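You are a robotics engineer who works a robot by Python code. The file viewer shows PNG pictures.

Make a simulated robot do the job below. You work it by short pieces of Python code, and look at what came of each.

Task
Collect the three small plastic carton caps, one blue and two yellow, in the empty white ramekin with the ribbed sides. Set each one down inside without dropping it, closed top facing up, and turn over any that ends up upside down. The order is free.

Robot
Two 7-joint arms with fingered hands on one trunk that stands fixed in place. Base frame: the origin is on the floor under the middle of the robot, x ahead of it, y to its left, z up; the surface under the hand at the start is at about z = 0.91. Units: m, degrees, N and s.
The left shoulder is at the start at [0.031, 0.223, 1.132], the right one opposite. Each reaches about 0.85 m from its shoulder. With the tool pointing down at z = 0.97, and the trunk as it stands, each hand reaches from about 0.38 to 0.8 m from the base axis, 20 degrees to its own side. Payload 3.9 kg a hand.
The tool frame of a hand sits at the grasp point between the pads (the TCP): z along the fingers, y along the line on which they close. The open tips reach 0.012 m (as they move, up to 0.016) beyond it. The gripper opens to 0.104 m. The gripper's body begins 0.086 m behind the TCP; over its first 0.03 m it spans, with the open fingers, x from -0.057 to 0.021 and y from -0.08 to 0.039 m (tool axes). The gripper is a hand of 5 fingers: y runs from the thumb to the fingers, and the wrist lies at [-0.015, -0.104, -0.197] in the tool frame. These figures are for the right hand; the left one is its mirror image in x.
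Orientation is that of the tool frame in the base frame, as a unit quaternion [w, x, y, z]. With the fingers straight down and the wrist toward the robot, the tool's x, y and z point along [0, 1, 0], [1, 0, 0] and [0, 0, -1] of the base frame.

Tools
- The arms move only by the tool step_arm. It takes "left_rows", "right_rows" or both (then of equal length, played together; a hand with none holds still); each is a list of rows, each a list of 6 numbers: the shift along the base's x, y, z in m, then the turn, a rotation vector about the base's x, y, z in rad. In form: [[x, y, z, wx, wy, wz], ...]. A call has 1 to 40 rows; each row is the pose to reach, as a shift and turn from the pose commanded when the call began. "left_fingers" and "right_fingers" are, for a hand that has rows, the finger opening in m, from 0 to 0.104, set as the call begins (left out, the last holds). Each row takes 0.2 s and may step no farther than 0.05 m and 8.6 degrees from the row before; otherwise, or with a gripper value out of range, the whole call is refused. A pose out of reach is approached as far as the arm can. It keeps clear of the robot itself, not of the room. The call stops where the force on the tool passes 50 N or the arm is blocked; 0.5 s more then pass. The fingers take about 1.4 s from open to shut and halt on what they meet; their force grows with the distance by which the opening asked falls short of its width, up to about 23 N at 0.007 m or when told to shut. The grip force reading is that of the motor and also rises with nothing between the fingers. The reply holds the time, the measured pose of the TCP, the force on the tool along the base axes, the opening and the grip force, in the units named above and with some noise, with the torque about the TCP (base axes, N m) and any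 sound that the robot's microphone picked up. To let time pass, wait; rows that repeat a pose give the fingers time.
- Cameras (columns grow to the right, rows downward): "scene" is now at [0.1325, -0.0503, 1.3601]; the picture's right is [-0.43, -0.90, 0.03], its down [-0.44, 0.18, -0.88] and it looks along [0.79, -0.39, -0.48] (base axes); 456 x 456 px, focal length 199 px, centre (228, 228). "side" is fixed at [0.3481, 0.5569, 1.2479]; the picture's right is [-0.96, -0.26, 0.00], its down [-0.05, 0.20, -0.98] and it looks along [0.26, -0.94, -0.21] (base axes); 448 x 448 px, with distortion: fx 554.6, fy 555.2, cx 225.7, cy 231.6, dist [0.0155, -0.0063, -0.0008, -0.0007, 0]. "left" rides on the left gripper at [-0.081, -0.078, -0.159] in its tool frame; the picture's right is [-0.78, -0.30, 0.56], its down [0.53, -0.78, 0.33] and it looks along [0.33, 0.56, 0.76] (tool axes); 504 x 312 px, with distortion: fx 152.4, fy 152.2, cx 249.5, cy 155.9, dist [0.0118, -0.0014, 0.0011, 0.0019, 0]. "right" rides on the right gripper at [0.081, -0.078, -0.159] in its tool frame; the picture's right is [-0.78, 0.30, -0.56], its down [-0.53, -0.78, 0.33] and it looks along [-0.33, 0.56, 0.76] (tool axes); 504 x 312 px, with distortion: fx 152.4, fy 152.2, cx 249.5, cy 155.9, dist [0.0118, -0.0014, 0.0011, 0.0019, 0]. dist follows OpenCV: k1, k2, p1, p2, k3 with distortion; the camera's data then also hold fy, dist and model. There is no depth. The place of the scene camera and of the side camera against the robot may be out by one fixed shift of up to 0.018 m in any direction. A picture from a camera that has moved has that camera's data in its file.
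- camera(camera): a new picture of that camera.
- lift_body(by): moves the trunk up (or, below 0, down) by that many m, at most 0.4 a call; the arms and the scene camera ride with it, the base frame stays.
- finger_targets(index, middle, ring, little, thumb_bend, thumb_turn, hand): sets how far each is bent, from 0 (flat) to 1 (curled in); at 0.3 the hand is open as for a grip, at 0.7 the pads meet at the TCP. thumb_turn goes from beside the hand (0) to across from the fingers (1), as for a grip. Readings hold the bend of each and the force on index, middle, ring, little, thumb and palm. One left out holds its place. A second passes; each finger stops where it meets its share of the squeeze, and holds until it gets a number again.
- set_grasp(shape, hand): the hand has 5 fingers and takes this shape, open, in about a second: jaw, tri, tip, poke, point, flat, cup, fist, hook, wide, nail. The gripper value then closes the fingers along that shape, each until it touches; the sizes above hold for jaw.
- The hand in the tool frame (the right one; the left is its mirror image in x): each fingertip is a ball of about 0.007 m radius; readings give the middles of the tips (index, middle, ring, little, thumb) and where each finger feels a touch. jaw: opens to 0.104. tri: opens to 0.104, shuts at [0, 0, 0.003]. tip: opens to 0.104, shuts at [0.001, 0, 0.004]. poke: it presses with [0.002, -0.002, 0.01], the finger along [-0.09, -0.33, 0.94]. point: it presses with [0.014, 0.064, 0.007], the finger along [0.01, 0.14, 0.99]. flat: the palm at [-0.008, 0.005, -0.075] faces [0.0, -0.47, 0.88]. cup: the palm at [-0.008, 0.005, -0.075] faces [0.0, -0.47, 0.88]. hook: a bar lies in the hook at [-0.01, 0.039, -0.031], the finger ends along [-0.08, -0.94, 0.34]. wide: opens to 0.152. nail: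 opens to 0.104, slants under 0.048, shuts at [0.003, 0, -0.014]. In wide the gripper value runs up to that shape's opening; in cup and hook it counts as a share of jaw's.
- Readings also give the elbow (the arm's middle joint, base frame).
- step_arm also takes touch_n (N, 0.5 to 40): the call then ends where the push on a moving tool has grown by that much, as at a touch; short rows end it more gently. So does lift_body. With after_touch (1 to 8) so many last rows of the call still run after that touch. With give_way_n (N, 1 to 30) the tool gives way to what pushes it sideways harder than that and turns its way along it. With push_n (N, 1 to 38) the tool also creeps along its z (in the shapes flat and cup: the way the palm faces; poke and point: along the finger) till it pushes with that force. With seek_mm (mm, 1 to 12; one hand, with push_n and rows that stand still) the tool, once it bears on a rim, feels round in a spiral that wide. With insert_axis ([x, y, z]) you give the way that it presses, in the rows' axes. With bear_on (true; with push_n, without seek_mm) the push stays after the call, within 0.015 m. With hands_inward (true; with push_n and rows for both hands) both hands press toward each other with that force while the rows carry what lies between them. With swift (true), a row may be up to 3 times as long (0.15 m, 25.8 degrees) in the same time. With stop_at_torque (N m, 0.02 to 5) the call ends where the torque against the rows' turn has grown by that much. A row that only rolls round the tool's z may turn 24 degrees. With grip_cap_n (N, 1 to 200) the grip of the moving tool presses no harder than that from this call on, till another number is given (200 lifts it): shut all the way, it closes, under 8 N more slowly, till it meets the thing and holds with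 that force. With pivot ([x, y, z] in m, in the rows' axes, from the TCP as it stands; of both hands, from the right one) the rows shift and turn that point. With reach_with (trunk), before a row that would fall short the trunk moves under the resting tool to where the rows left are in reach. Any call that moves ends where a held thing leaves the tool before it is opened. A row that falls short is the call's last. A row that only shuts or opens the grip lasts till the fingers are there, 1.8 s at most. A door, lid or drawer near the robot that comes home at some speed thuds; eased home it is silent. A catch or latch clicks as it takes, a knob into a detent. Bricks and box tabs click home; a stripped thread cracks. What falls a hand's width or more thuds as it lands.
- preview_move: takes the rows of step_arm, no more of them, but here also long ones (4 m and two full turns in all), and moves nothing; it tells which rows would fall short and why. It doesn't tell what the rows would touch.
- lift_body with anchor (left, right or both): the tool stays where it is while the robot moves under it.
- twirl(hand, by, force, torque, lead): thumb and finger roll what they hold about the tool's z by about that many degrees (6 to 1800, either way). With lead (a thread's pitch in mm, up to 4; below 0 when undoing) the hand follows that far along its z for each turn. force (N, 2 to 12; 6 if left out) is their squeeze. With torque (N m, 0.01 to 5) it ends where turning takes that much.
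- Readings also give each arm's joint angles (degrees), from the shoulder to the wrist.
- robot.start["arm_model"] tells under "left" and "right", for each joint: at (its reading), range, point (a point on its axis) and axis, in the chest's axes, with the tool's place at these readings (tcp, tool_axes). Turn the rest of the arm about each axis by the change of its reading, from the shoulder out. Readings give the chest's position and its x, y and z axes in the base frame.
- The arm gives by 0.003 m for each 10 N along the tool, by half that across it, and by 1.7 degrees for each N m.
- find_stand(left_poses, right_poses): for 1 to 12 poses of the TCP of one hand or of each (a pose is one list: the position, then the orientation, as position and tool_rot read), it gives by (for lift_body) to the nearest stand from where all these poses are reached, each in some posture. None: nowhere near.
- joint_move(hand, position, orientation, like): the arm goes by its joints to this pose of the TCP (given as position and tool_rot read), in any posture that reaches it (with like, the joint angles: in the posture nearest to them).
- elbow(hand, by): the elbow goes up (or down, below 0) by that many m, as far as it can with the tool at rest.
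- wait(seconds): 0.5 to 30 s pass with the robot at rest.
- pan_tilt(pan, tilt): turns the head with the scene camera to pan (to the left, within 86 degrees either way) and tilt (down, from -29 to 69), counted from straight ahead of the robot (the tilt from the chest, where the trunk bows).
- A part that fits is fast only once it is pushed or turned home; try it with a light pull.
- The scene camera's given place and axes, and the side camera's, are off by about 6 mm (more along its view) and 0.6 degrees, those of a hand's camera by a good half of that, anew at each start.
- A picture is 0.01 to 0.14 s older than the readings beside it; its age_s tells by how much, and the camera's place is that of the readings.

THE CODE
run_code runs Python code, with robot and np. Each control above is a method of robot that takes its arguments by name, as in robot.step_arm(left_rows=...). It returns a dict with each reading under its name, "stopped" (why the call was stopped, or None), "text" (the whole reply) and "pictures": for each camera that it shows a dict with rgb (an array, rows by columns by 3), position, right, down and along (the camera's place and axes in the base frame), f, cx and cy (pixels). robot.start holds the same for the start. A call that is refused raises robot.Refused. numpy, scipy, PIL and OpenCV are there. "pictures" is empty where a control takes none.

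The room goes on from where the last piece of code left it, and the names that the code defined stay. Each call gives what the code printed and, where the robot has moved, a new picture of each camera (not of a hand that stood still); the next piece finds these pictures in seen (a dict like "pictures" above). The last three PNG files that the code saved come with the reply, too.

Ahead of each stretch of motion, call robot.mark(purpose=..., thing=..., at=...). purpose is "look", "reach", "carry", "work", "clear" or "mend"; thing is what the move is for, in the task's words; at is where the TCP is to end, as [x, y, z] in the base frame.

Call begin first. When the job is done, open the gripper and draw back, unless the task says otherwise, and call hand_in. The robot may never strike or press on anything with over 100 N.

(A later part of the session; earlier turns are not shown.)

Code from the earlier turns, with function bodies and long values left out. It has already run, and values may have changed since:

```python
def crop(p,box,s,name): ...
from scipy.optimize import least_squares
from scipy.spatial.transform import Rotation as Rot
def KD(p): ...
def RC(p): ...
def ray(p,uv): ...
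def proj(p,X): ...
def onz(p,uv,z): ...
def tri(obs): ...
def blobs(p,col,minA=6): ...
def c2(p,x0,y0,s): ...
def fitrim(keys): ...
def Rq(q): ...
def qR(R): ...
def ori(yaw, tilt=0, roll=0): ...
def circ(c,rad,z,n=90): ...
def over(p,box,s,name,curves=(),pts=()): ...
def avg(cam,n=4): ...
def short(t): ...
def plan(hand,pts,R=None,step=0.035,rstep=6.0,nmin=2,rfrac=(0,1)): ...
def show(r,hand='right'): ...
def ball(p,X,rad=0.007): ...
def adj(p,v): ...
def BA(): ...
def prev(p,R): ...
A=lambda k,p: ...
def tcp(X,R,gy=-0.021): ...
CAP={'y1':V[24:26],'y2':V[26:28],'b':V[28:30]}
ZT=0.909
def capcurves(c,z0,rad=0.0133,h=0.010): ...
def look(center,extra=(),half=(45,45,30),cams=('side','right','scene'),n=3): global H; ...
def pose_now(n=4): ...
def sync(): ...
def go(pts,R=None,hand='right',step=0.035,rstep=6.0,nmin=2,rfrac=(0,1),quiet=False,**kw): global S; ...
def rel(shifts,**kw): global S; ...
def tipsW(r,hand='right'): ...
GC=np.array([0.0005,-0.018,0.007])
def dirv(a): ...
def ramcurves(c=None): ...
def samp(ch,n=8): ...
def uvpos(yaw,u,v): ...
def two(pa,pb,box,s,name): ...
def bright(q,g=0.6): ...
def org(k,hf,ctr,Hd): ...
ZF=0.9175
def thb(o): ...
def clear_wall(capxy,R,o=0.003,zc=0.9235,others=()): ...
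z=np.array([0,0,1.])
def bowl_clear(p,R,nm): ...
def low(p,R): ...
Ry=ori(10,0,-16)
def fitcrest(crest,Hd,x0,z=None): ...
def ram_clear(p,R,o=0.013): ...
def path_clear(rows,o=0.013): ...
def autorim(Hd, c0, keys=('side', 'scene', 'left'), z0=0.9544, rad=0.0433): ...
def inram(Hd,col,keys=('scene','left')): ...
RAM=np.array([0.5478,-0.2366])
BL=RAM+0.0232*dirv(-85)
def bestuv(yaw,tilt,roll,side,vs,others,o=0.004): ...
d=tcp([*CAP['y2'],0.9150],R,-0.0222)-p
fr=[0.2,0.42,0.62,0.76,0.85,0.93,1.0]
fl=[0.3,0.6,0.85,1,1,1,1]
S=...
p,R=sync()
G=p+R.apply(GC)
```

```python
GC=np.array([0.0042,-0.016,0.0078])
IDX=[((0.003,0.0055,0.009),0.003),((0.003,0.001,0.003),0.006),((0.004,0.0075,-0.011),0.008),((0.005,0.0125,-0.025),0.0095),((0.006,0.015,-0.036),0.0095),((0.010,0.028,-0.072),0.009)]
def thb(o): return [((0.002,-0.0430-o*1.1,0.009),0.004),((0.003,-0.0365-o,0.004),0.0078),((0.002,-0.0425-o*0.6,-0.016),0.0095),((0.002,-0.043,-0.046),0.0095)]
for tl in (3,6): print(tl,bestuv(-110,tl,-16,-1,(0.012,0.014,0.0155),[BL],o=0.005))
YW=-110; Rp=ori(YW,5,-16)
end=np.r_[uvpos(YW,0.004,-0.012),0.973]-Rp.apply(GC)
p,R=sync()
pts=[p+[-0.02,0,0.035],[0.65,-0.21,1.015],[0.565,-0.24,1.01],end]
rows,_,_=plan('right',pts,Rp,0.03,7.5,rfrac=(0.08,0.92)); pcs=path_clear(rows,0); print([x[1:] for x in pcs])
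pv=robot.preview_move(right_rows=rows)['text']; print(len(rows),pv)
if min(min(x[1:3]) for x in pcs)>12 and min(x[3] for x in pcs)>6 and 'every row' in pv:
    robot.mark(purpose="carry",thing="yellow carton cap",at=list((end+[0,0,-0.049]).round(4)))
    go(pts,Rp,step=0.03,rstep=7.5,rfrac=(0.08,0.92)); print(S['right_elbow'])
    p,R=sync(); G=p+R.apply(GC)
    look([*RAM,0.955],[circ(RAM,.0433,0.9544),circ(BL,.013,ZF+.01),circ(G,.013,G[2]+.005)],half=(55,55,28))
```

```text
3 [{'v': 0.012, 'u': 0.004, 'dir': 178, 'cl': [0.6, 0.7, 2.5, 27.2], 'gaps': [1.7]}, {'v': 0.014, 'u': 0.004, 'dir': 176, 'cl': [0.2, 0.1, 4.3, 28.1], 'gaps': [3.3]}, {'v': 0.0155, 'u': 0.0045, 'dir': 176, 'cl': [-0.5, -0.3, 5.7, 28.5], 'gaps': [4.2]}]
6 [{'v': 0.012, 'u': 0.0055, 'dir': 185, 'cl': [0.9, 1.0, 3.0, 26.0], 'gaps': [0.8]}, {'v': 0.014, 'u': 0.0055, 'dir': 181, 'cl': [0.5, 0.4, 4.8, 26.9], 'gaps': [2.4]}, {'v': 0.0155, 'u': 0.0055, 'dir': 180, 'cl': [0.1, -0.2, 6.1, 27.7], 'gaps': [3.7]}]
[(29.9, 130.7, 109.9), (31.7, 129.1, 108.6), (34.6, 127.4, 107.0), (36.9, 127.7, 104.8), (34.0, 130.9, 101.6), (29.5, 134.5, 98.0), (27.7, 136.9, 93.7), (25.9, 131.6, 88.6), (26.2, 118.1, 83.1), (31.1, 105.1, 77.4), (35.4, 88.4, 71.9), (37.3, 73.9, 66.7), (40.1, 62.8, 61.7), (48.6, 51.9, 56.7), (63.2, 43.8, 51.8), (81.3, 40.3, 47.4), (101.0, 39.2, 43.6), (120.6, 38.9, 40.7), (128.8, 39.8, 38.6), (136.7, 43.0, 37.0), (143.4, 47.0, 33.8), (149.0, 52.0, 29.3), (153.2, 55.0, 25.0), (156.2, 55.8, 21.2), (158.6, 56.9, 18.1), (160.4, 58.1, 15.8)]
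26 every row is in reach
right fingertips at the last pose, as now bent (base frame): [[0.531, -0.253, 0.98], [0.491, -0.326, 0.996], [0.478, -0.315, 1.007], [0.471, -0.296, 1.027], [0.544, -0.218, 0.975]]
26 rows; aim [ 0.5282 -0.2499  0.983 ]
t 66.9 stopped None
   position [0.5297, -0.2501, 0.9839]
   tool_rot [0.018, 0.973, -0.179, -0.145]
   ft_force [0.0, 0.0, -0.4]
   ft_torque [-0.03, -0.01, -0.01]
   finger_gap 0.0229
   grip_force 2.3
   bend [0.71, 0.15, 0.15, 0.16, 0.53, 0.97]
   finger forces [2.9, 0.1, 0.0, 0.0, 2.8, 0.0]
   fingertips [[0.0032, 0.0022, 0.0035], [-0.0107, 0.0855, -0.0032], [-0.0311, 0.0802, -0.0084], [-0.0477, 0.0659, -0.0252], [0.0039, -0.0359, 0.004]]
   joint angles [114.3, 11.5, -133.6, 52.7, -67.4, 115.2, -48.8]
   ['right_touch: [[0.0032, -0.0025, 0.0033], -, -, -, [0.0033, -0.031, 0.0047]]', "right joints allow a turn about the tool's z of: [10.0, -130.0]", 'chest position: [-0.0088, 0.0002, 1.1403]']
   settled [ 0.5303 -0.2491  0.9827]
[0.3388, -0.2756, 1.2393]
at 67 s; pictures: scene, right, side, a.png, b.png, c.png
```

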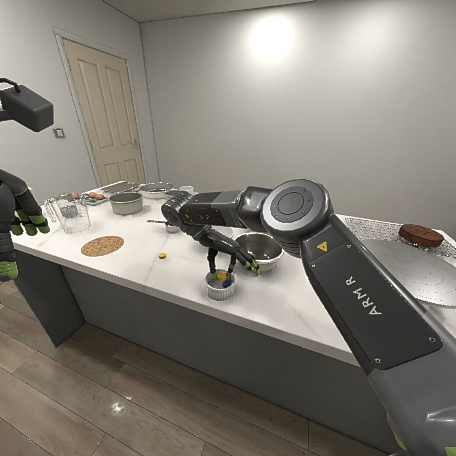

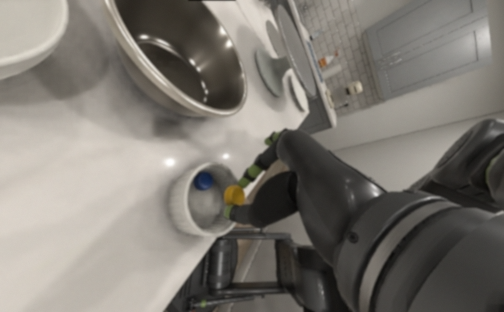

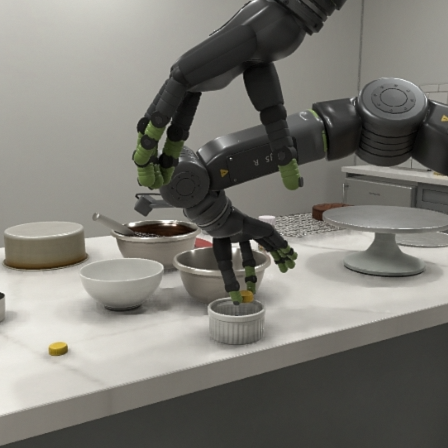

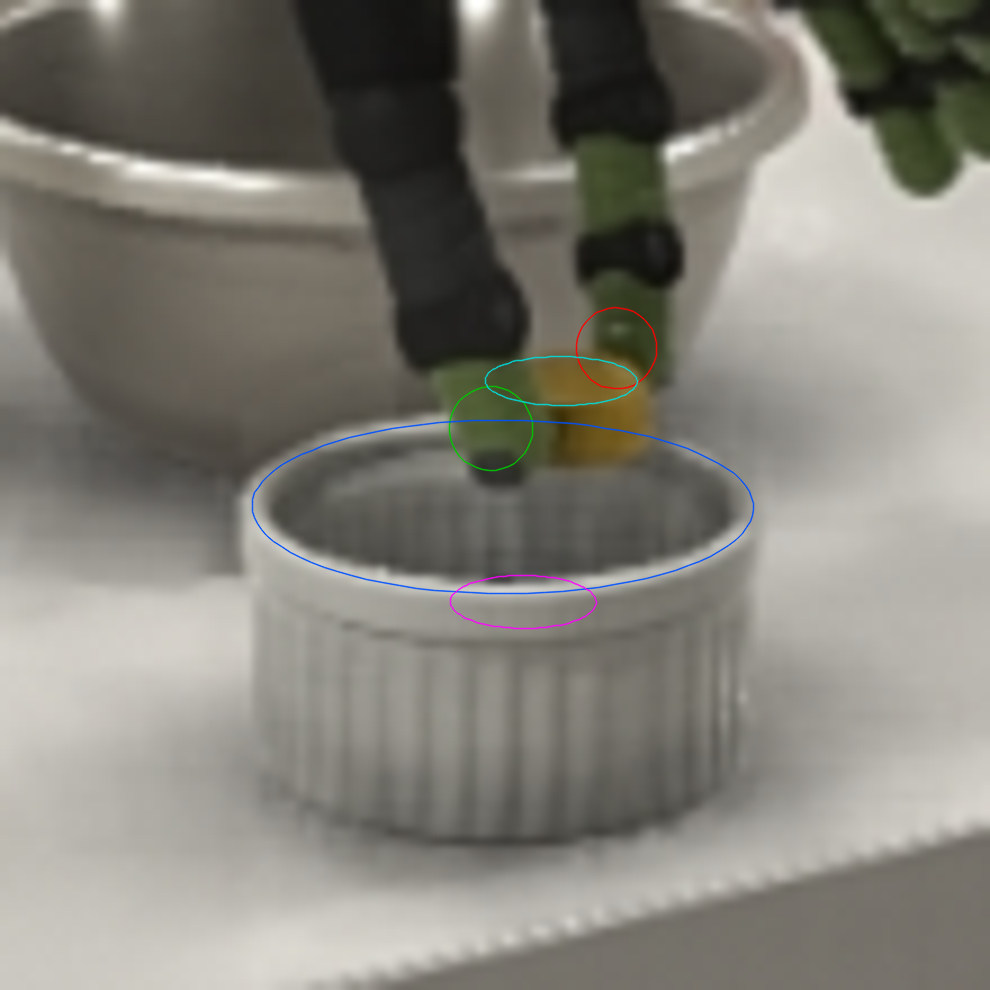

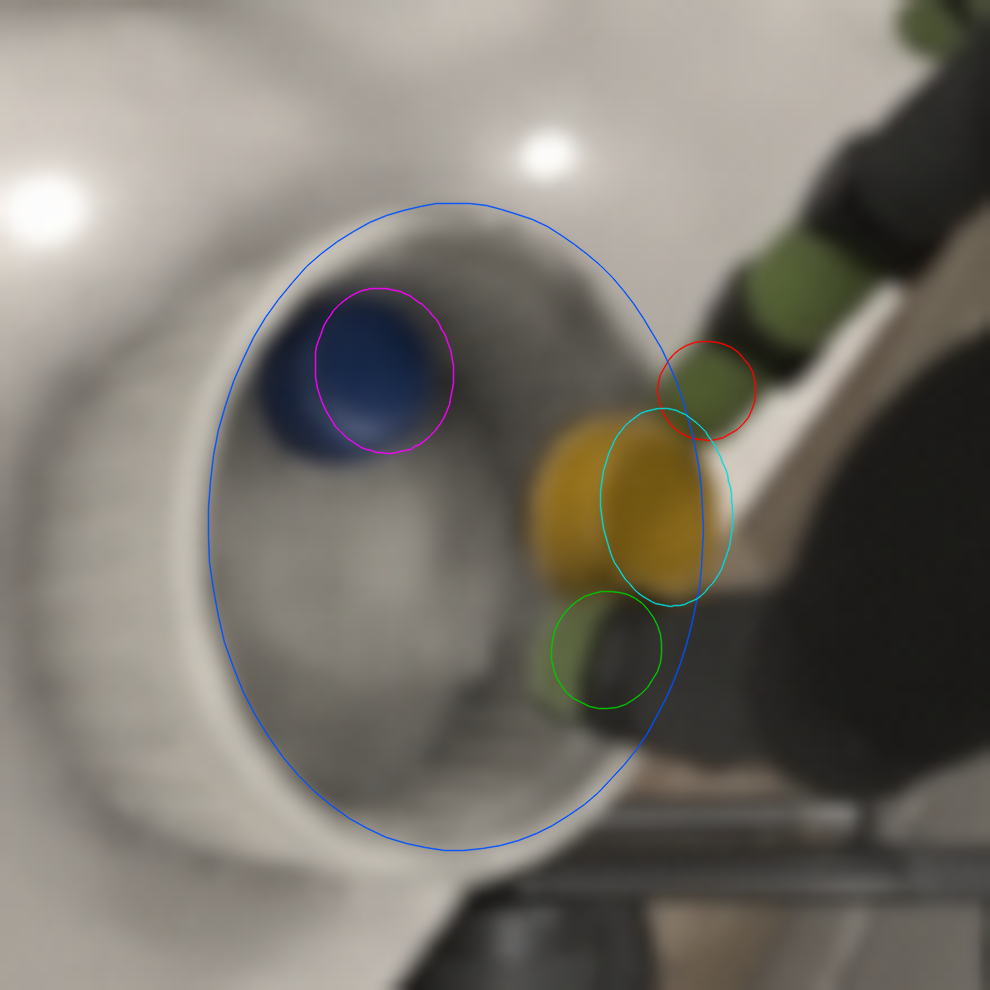

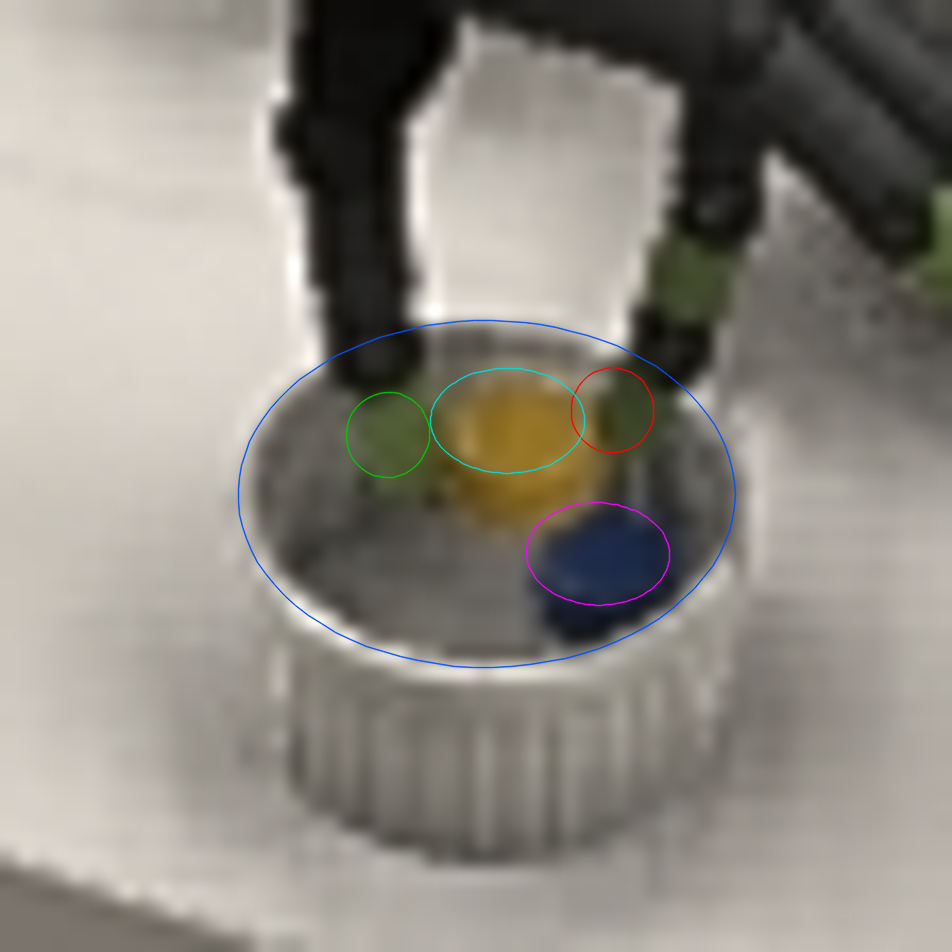

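```python
def fit_hand(pts,hf,ctr,Hd):
    uvs=c2(pts,*org('right',hf,ctr,Hd)); q=A('right',Hd['right'])
    out=[]
    for free in (False,True):
        def f(v): return [np.min(np.linalg.norm(proj(q,circ(v[:2],0.0433,v[2] if free else 0.9544,2880))-uv,axis=1)) for uv in uvs]
        s=least_squares(f,[*RAM+0.001,.9544],x_scale=0.003,diff_step=3e-4); out.append((s.x.round(4),np.sqrt(np.mean(s.fun**2)).round(2)))
    return out
print(fit_hand([(440,213),(340,243),(262,315),(205,430),(185,550),(200,680),(260,790),(350,855),(450,868),(540,840),(610,775),(530,232),(600,285),(655,370)],55,[*RAM,0.955],H), RAM)
q=A('right',H['right'])
for b in blobs(H['right'],'b',30): print('blue',onz(q,b[0],0.9228).round(4),BL)
print(robot.preview_move(right_rows=[[0,0,-0.025,0,0,0],[0,0,-0.05,0,0,0]])['text'])
```

```text
[(array([ 0.5503, -0.2342,  0.9544]), np.float64(0.43)), (array([ 0.55  , -0.2342,  0.9538]), np.float64(0.42))] [ 0.5478 -0.2366]
blue [ 0.5534 -0.2584  0.9228] [ 0.54982201 -0.25971172]
every row is in reach
right fingertips at the last pose, as now bent (base frame): [[0.531, -0.253, 0.93], [0.491, -0.326, 0.946], [0.478, -0.315, 0.957], [0.471, -0.296, 0.977], [0.544, -0.218, 0.925]]
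at 67 s; pictures: scene, side
```

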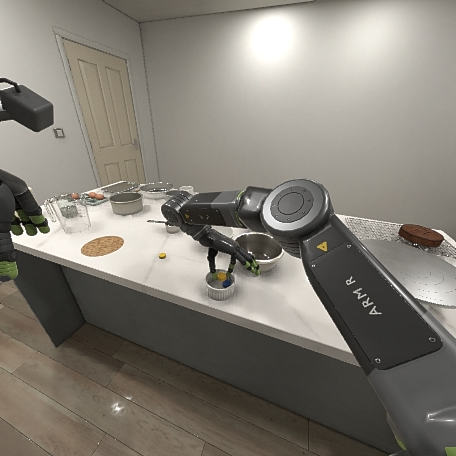

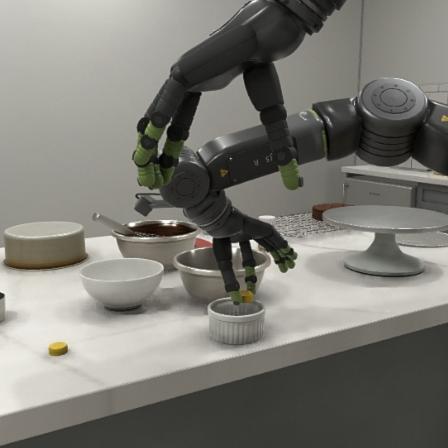

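```python
RAMW=RAM.copy(); RAM=np.array([0.5498,-0.235]); BL=np.array([0.5528,-0.2588])
Rp=ori(YW,4,-16)
go([np.r_[uvpos(YW,0.004,-0.0125),0.955]-Rp.apply(GC),np.r_[uvpos(YW,0.004,-0.0135),0.9345]-Rp.apply(GC)],Rp,step=0.005,touch_n=2.0,rfrac=(0,0.5))
def where(yaw,others):
    p,R=sync(); c=p+R.apply(GC); print('cap',c.round(4),'uv',Rot.from_euler('z',-yaw,degrees=True).apply(np.r_[c[:2]-RAM,0]).round(4),clear_wall(c[:2],R,0,c[2],others),[round(np.linalg.norm(c[:2]-o)-.026,4) for o in others]); return c
G=where(YW,[BL])
look([*RAM,0.94],[circ(RAM,.0433,0.9544),circ(BL,.013,ZF+.01),circ(G,.013,G[2]+.005)],half=(55,50,28),cams=('right','side','scene'))
```

```text
11 rows; aim [ 0.5287 -0.2479  0.9443]
t 69.6 stopped None
   position [0.5258, -0.2493, 0.9431]
   tool_rot [0.01, 0.973, -0.178, -0.144]
   ft_force [0.5, 0.3, 0.1]
   ft_torque [-0.03, 0.01, 0.02]
   finger_gap 0.0229
   grip_force 3.3
   bend [0.71, 0.15, 0.15, 0.16, 0.53, 0.97]
   finger forces [3.6, 0.0, 0.1, 0.0, 3.0, 0.1]
   fingertips [[0.0032, 0.0022, 0.0035], [-0.0107, 0.0855, -0.0032], [-0.0311, 0.0802, -0.0084], [-0.0477, 0.0659, -0.0252], [0.0039, -0.0359, 0.004]]
   joint angles [111.2, 12.6, -133.3, 55.2, -67.8, 111.1, -45.9]
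   ['right_touch: [[0.0032, -0.003, 0.003], -, -, -, [0.0023, -0.0299, 0.0051]]', "right joints allow a turn about the tool's z of: [10.0, -130.0]", 'chest position: [-0.0089, 0.0002, 1.1403]']
   settled [ 0.525  -0.2497  0.9422]
cap [ 0.532  -0.2359  0.9324] uv [ 0.0069 -0.0164  0.    ] [ 0.2  5.7 12.1 24.6] [np.float64(0.0049)]
at 70 s; pictures: scene, right, side, a.png, b.png, c.png
```

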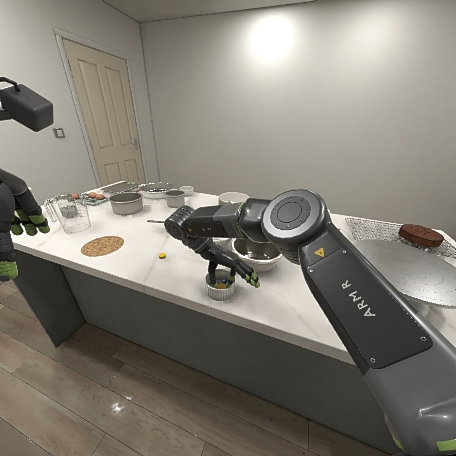

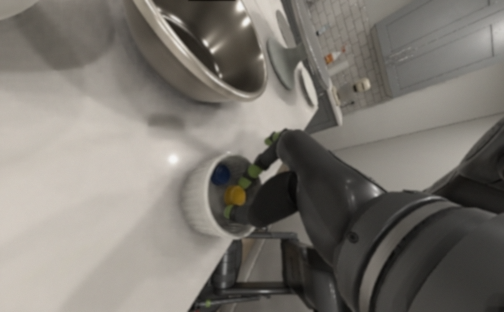

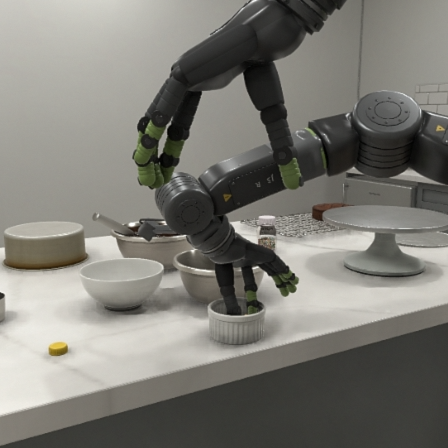

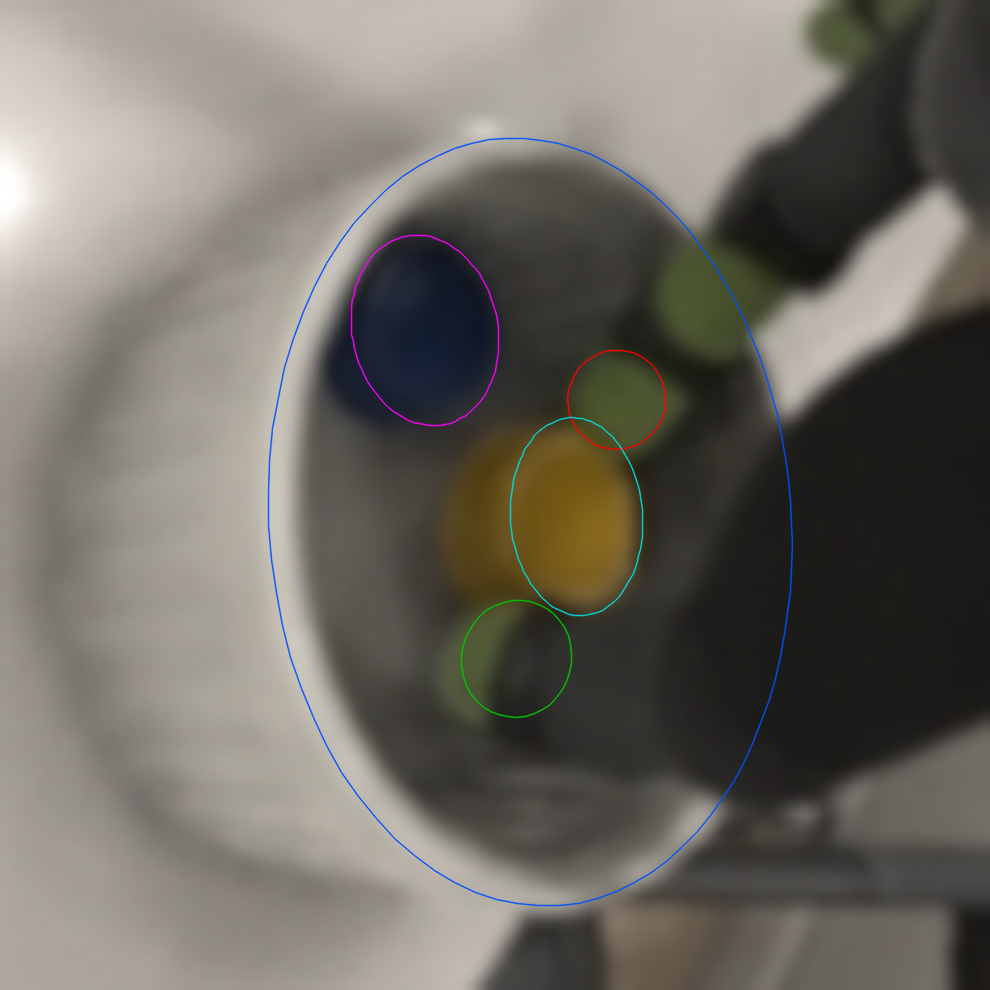

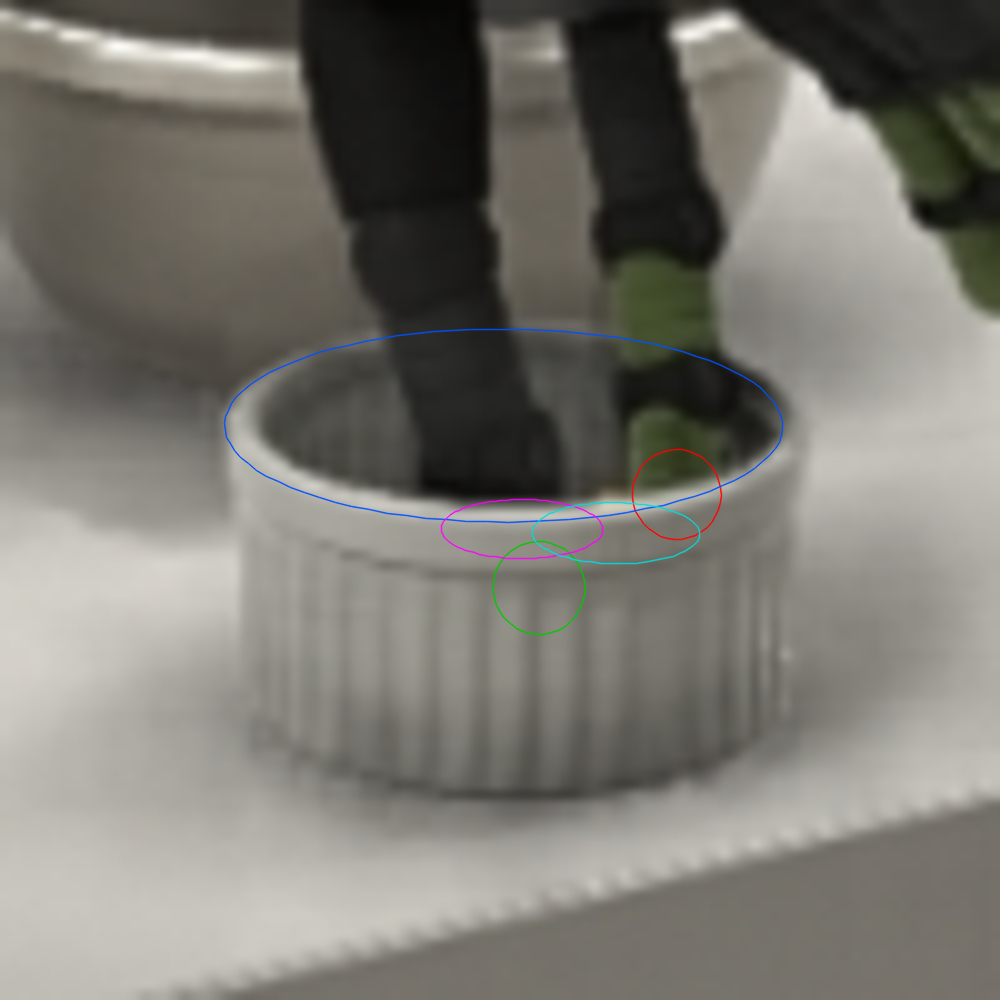

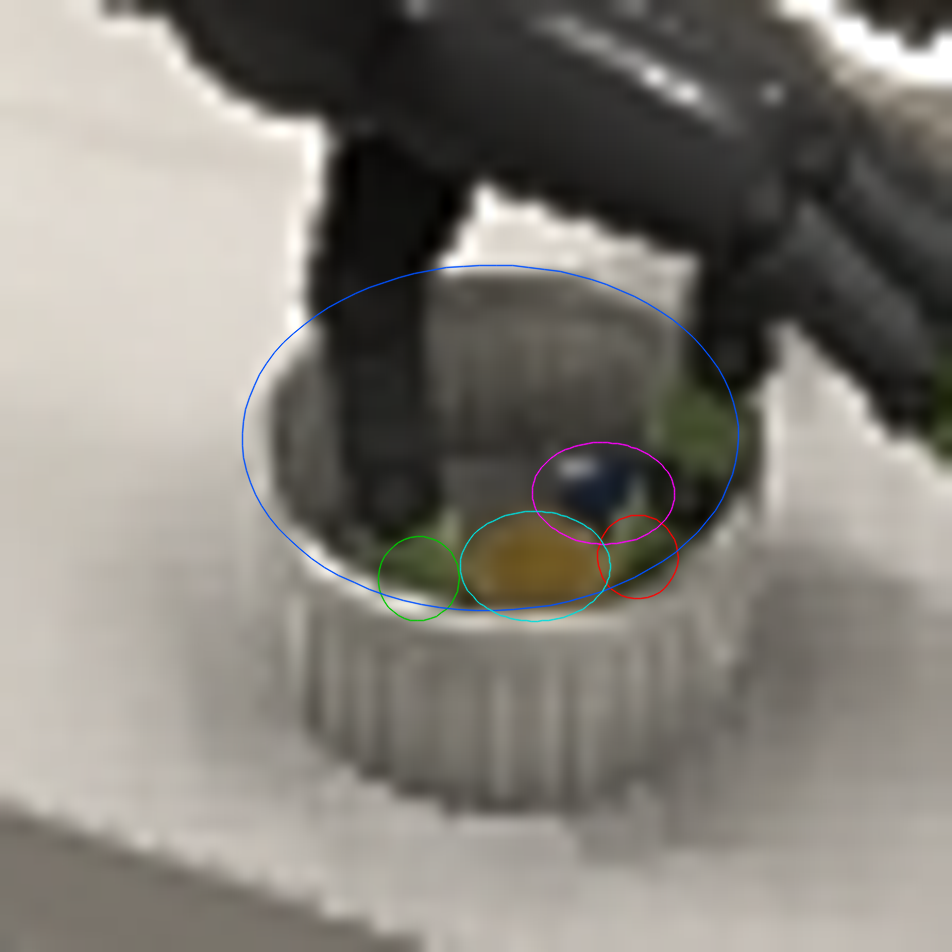

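```python
d=np.r_[-0.0024*dirv(YW)+0.0006*dirv(YW+90),0]
rel([d*min(1,(i+1)/2)+[0,0,-z_] for i,z_ in enumerate((0.0015,0.004,0.006,0.0075,0.009,0.0105,0.012))],touch_n=1.6)
G=where(YW,[BL])
look([*RAM,0.94],[circ(RAM,.0433,0.9544),circ(BL,.013,ZF+.01),circ(G,.013,G[2]+.005)],half=(55,50),cams=('right','side'))
```

```text
t 71.8 stopped stopped in row 7 (right hand): the force on the tool changed by as much as was asked; the commanded pose now lies on the row's line, as far along as the tool got
   position [0.5293, -0.249, 0.9351]
   tool_rot [0.009, 0.974, -0.178, -0.143]
   ft_force [-0.3, 0.3, 0.3]
   ft_torque [0.05, -0.01, 0.0]
   finger_gap 0.0229
   grip_force 3.7
   bend [0.71, 0.15, 0.15, 0.16, 0.53, 0.97]
   finger forces [2.8, 0.0, 0.0, 0.0, 3.5, 0.0]
   fingertips [[0.0032, 0.0022, 0.0035], [-0.0107, 0.0855, -0.0032], [-0.0311, 0.0802, -0.0084], [-0.0477, 0.0659, -0.0252], [0.0039, -0.0359, 0.004]]
   joint angles [109.9, 12.0, -133.2, 53.9, -68.2, 110.7, -46.0]
   ['right_touch: [[0.0037, -0.0036, 0.0026], -, -, -, [0.0039, -0.0318, 0.0062]]', "right joints allow a turn about the tool's z of: [10.0, -130.0]", 'chest position: [-0.009, 0.0001, 1.1403]', "stopped in row 7 (right hand): the force on the tool changed by as much as was asked; the commanded pose now lies on the row's line, as far along as the tool got"]
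   settled [ 0.5284 -0.2459  0.9342]
cap [ 0.5354 -0.2322  0.9245] uv [ 0.0023 -0.0145  0.    ] [ 2.5  0.9  6.4 26.4] [np.float64(0.0058)]
at 72 s; pictures: scene, right, side, a.png, b.png
```

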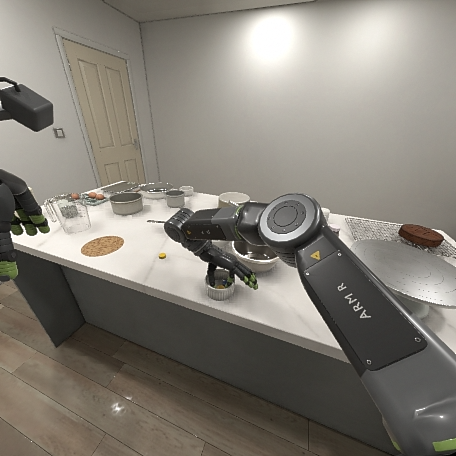

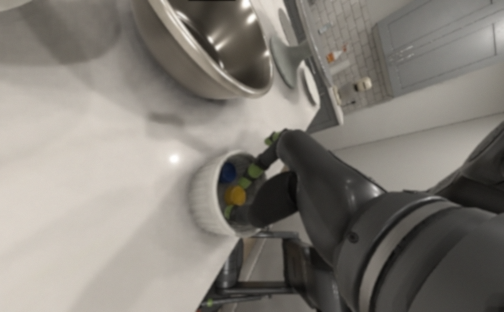

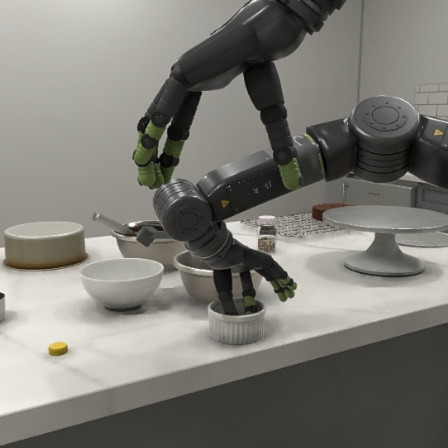

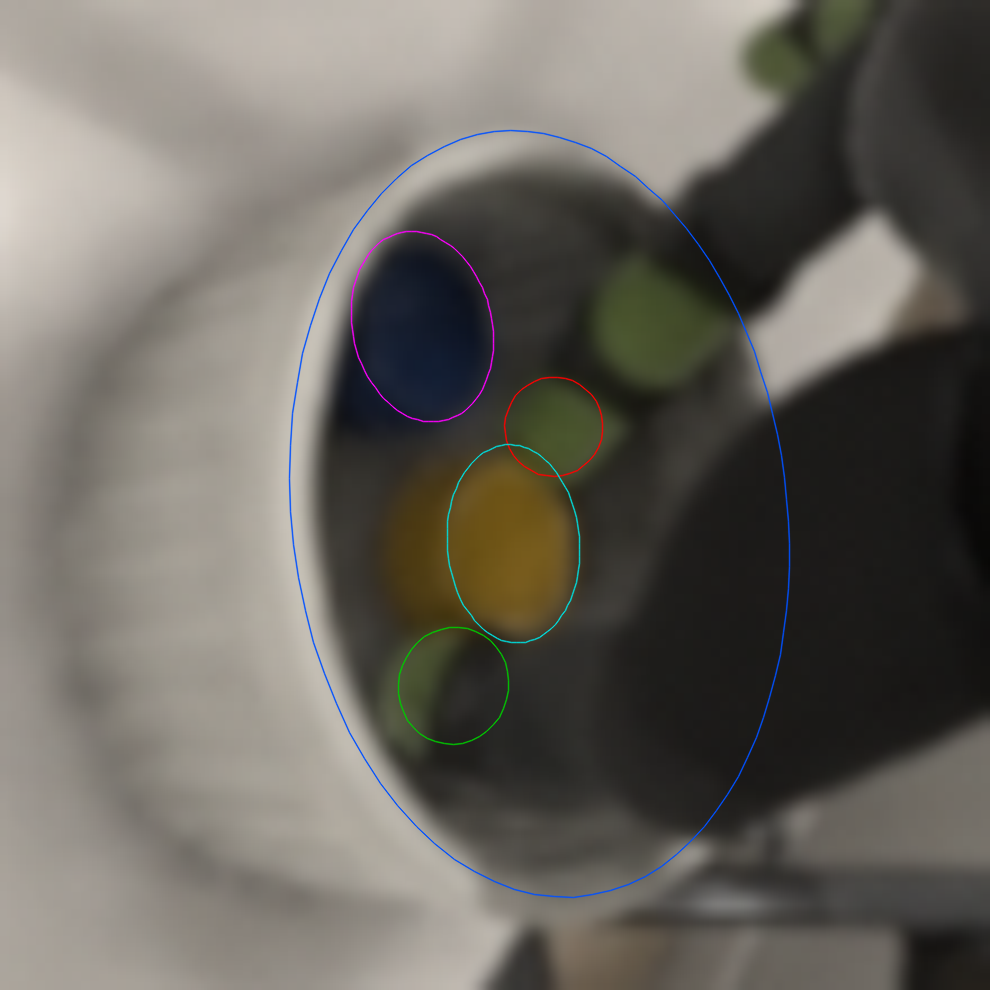

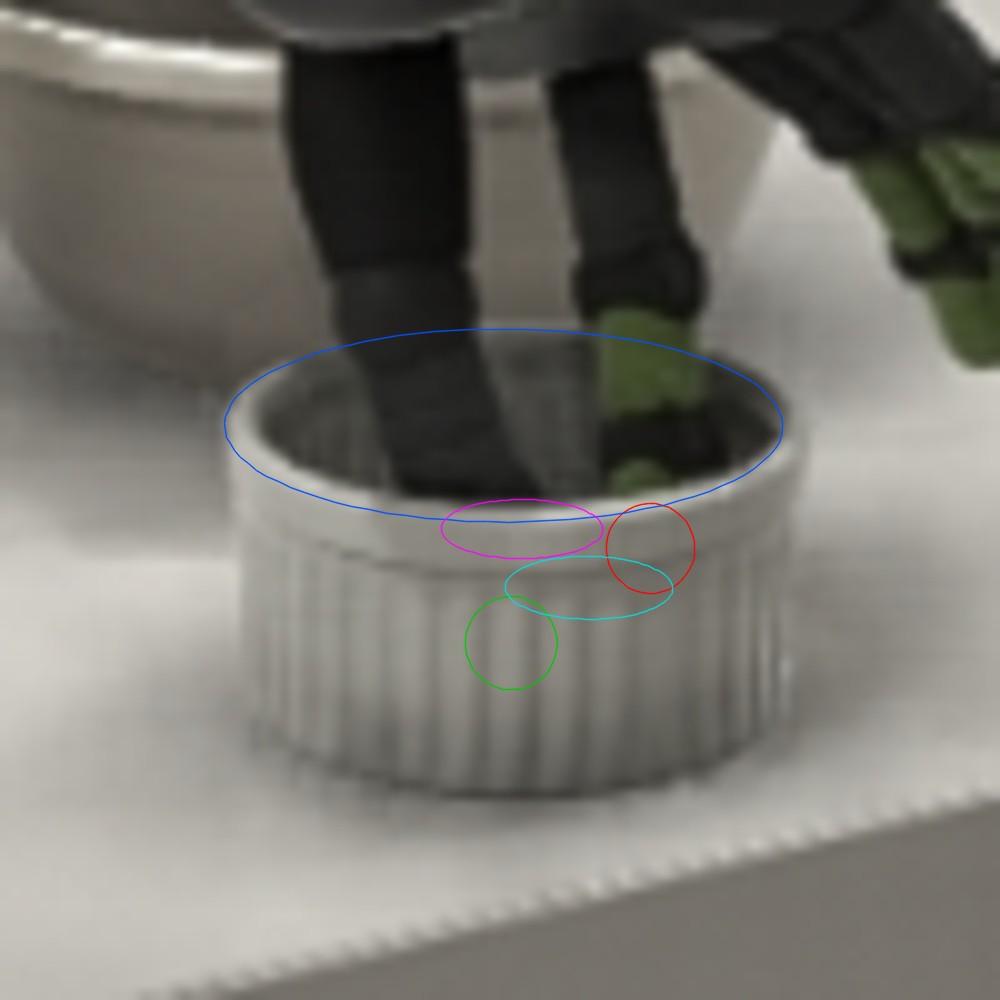

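```python
robot.mark(purpose="clear",thing="yellow carton cap",at=[0.535,-0.248,0.99])
S=robot.finger_targets(thumb_bend=0.448,hand='right'); show(S)
G=where(YW,[BL])
look([*RAM,0.94],[circ(RAM,.0433,0.9544),circ(BL,.013,ZF+.01),circ(G,.013,ZF+.01)],half=(55,50),cams=('right','side'))
```

```text
t 72.9 stopped None
   position [0.5294, -0.2491, 0.935]
   tool_rot [0.01, 0.973, -0.179, -0.144]
   ft_force [0.6, 0.0, -0.1]
   ft_torque [-0.04, 0.01, -0.08]
   finger_gap 0.0303
   grip_force 1.2
   bend [0.72, 0.15, 0.15, 0.16, 0.42, 0.97]
   finger forces [1.3, 0.0, 0.1, 0.1, 1.2, 0.0]
   fingertips [[0.0026, 0.0, 0.0034], [-0.0107, 0.0855, -0.0032], [-0.0311, 0.0802, -0.0084], [-0.0477, 0.0659, -0.0252], [0.0033, -0.0444, 0.0035]]
   joint angles [109.9, 11.9, -133.2, 53.8, -68.2, 110.7, -46.0]
   ['right_mean force: [0.2, -0.47, 0.33]', 'right_touch: [[0.0046, 0.0207, -0.022], -, -, -, [0.001, -0.0566, -0.0185]]', 'chest position: [-0.0089, 0.0001, 1.1403]']
cap [ 0.5355 -0.2322  0.9244] uv [ 0.0022 -0.0144  0.    ] [ 2.6  0.8  6.3 26.4] [np.float64(0.0057)]
at 73 s; pictures: scene, right, side, a.png, b.png
```

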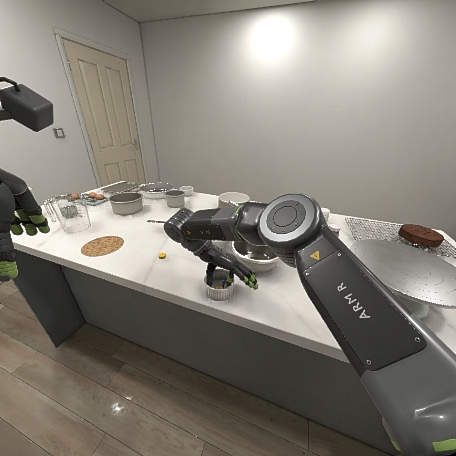

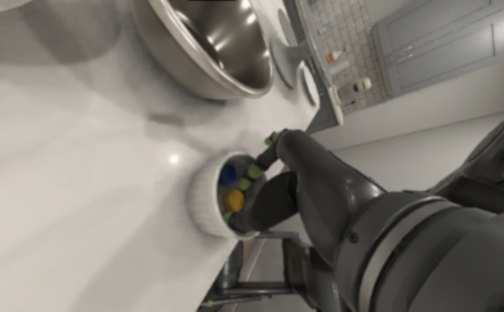

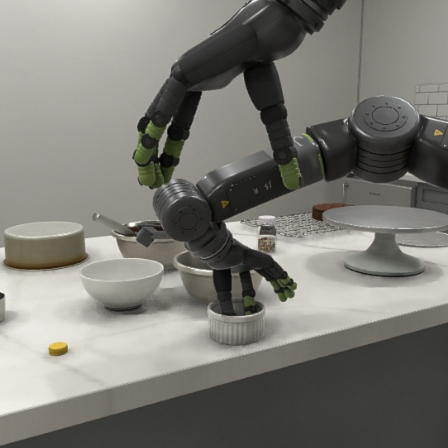

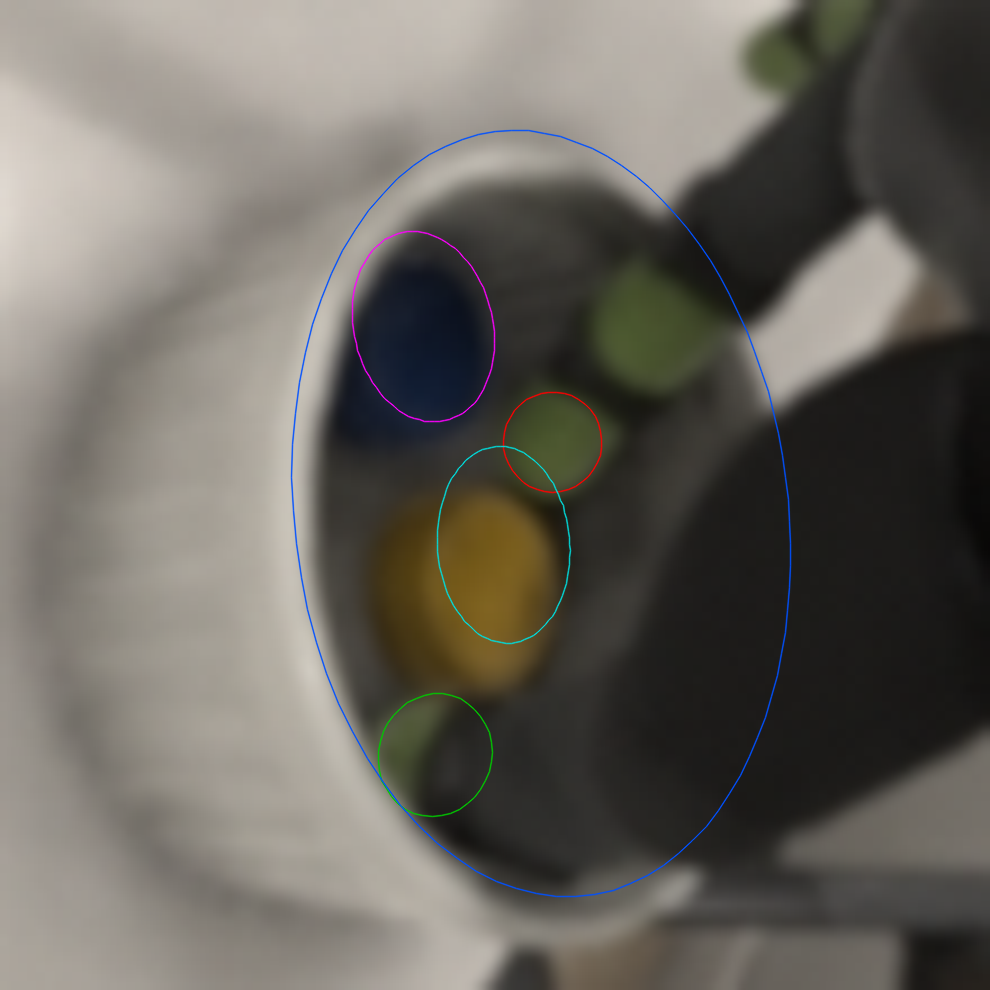

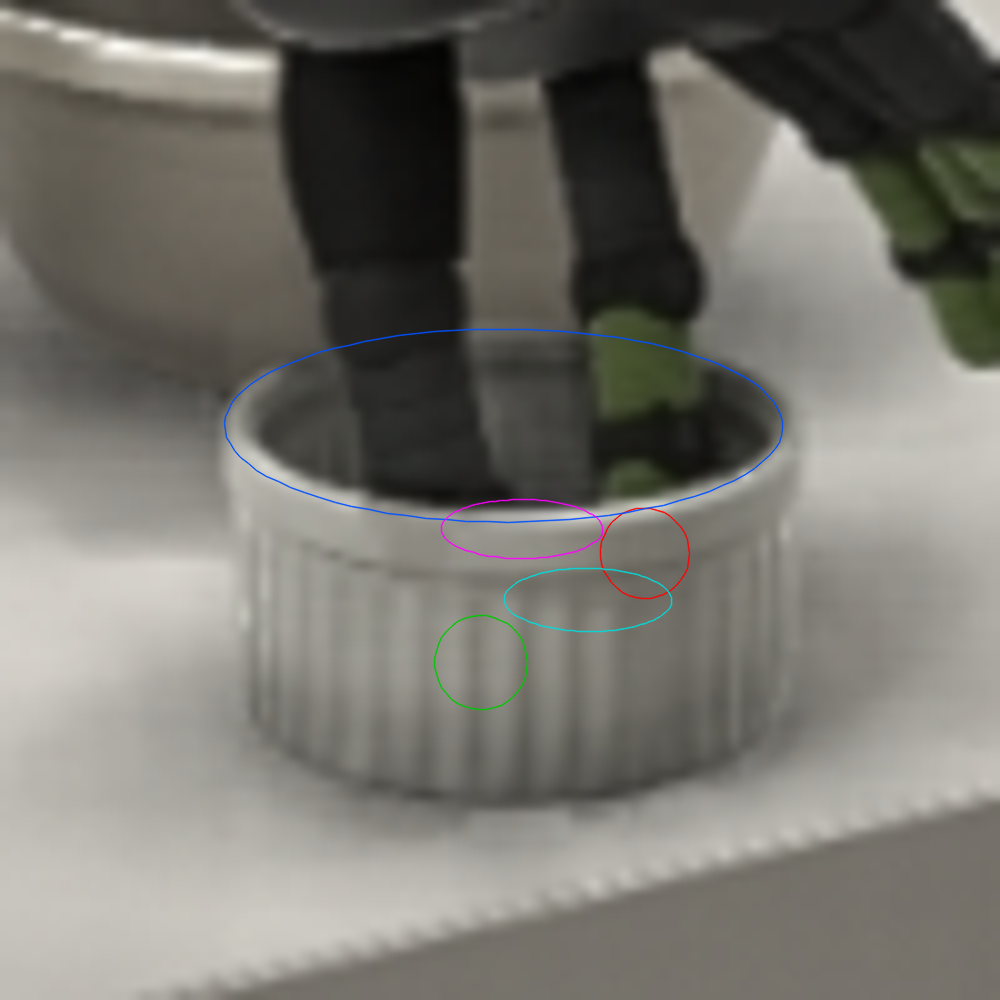

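```python
e=np.r_[dirv(YW+90),0]; u=np.r_[dirv(YW),0]
rel([e*0.0005+z*0.0015,e*0.001+z*0.004,e*0.002+z*0.008,e*0.004+z*0.015,e*0.006+z*0.026+u*0.001,e*0.008+z*0.04+u*0.002,e*0.009+z*0.05+u*0.002])
print(tipsW(S)[[0,4]].round(4))
look([*RAM,0.94],[circ(RAM,.0433,0.9544)],half=(55,50,25),cams=('right','side','scene'))
```

```text
t 74.0 stopped stopped in row 4 (right hand): the held thing left the tool; the commanded pose is now the measured one
   position [0.5298, -0.2476, 0.9377]
   tool_rot [0.01, 0.973, -0.179, -0.143]
   ft_force [-0.2, 0.1, 0.8]
   ft_torque [-0.02, 0.0, 0.03]
   finger_gap 0.0313
   grip_force 0.1
   bend [0.71, 0.15, 0.15, 0.16, 0.47, 0.97]
   finger forces [0.0, 0.0, 0.0, 0.1, 0.0, 0.0]
   fingertips [[0.0032, 0.0015, 0.0032], [-0.0107, 0.0855, -0.0032], [-0.0311, 0.0802, -0.0084], [-0.0477, 0.0659, -0.0252], [0.0033, -0.0444, 0.0035]]
   joint angles [109.8, 11.7, -133.0, 53.1, -68.3, 111.1, -46.4]
   ["right joints allow a turn about the tool's z of: [10.0, -130.0]", 'chest position: [-0.0089, 0.0001, 1.1403]', 'stopped in row 4 (right hand): the held thing left the tool; the commanded pose is now the measured one']
   settled [ 0.5294 -0.2451  0.937 ]
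[[ 0.5308 -0.2475  0.9331]
 [ 0.5467 -0.2046  0.9295]]
at 74 s; pictures: scene, side, a.png, b.png, c.png
```

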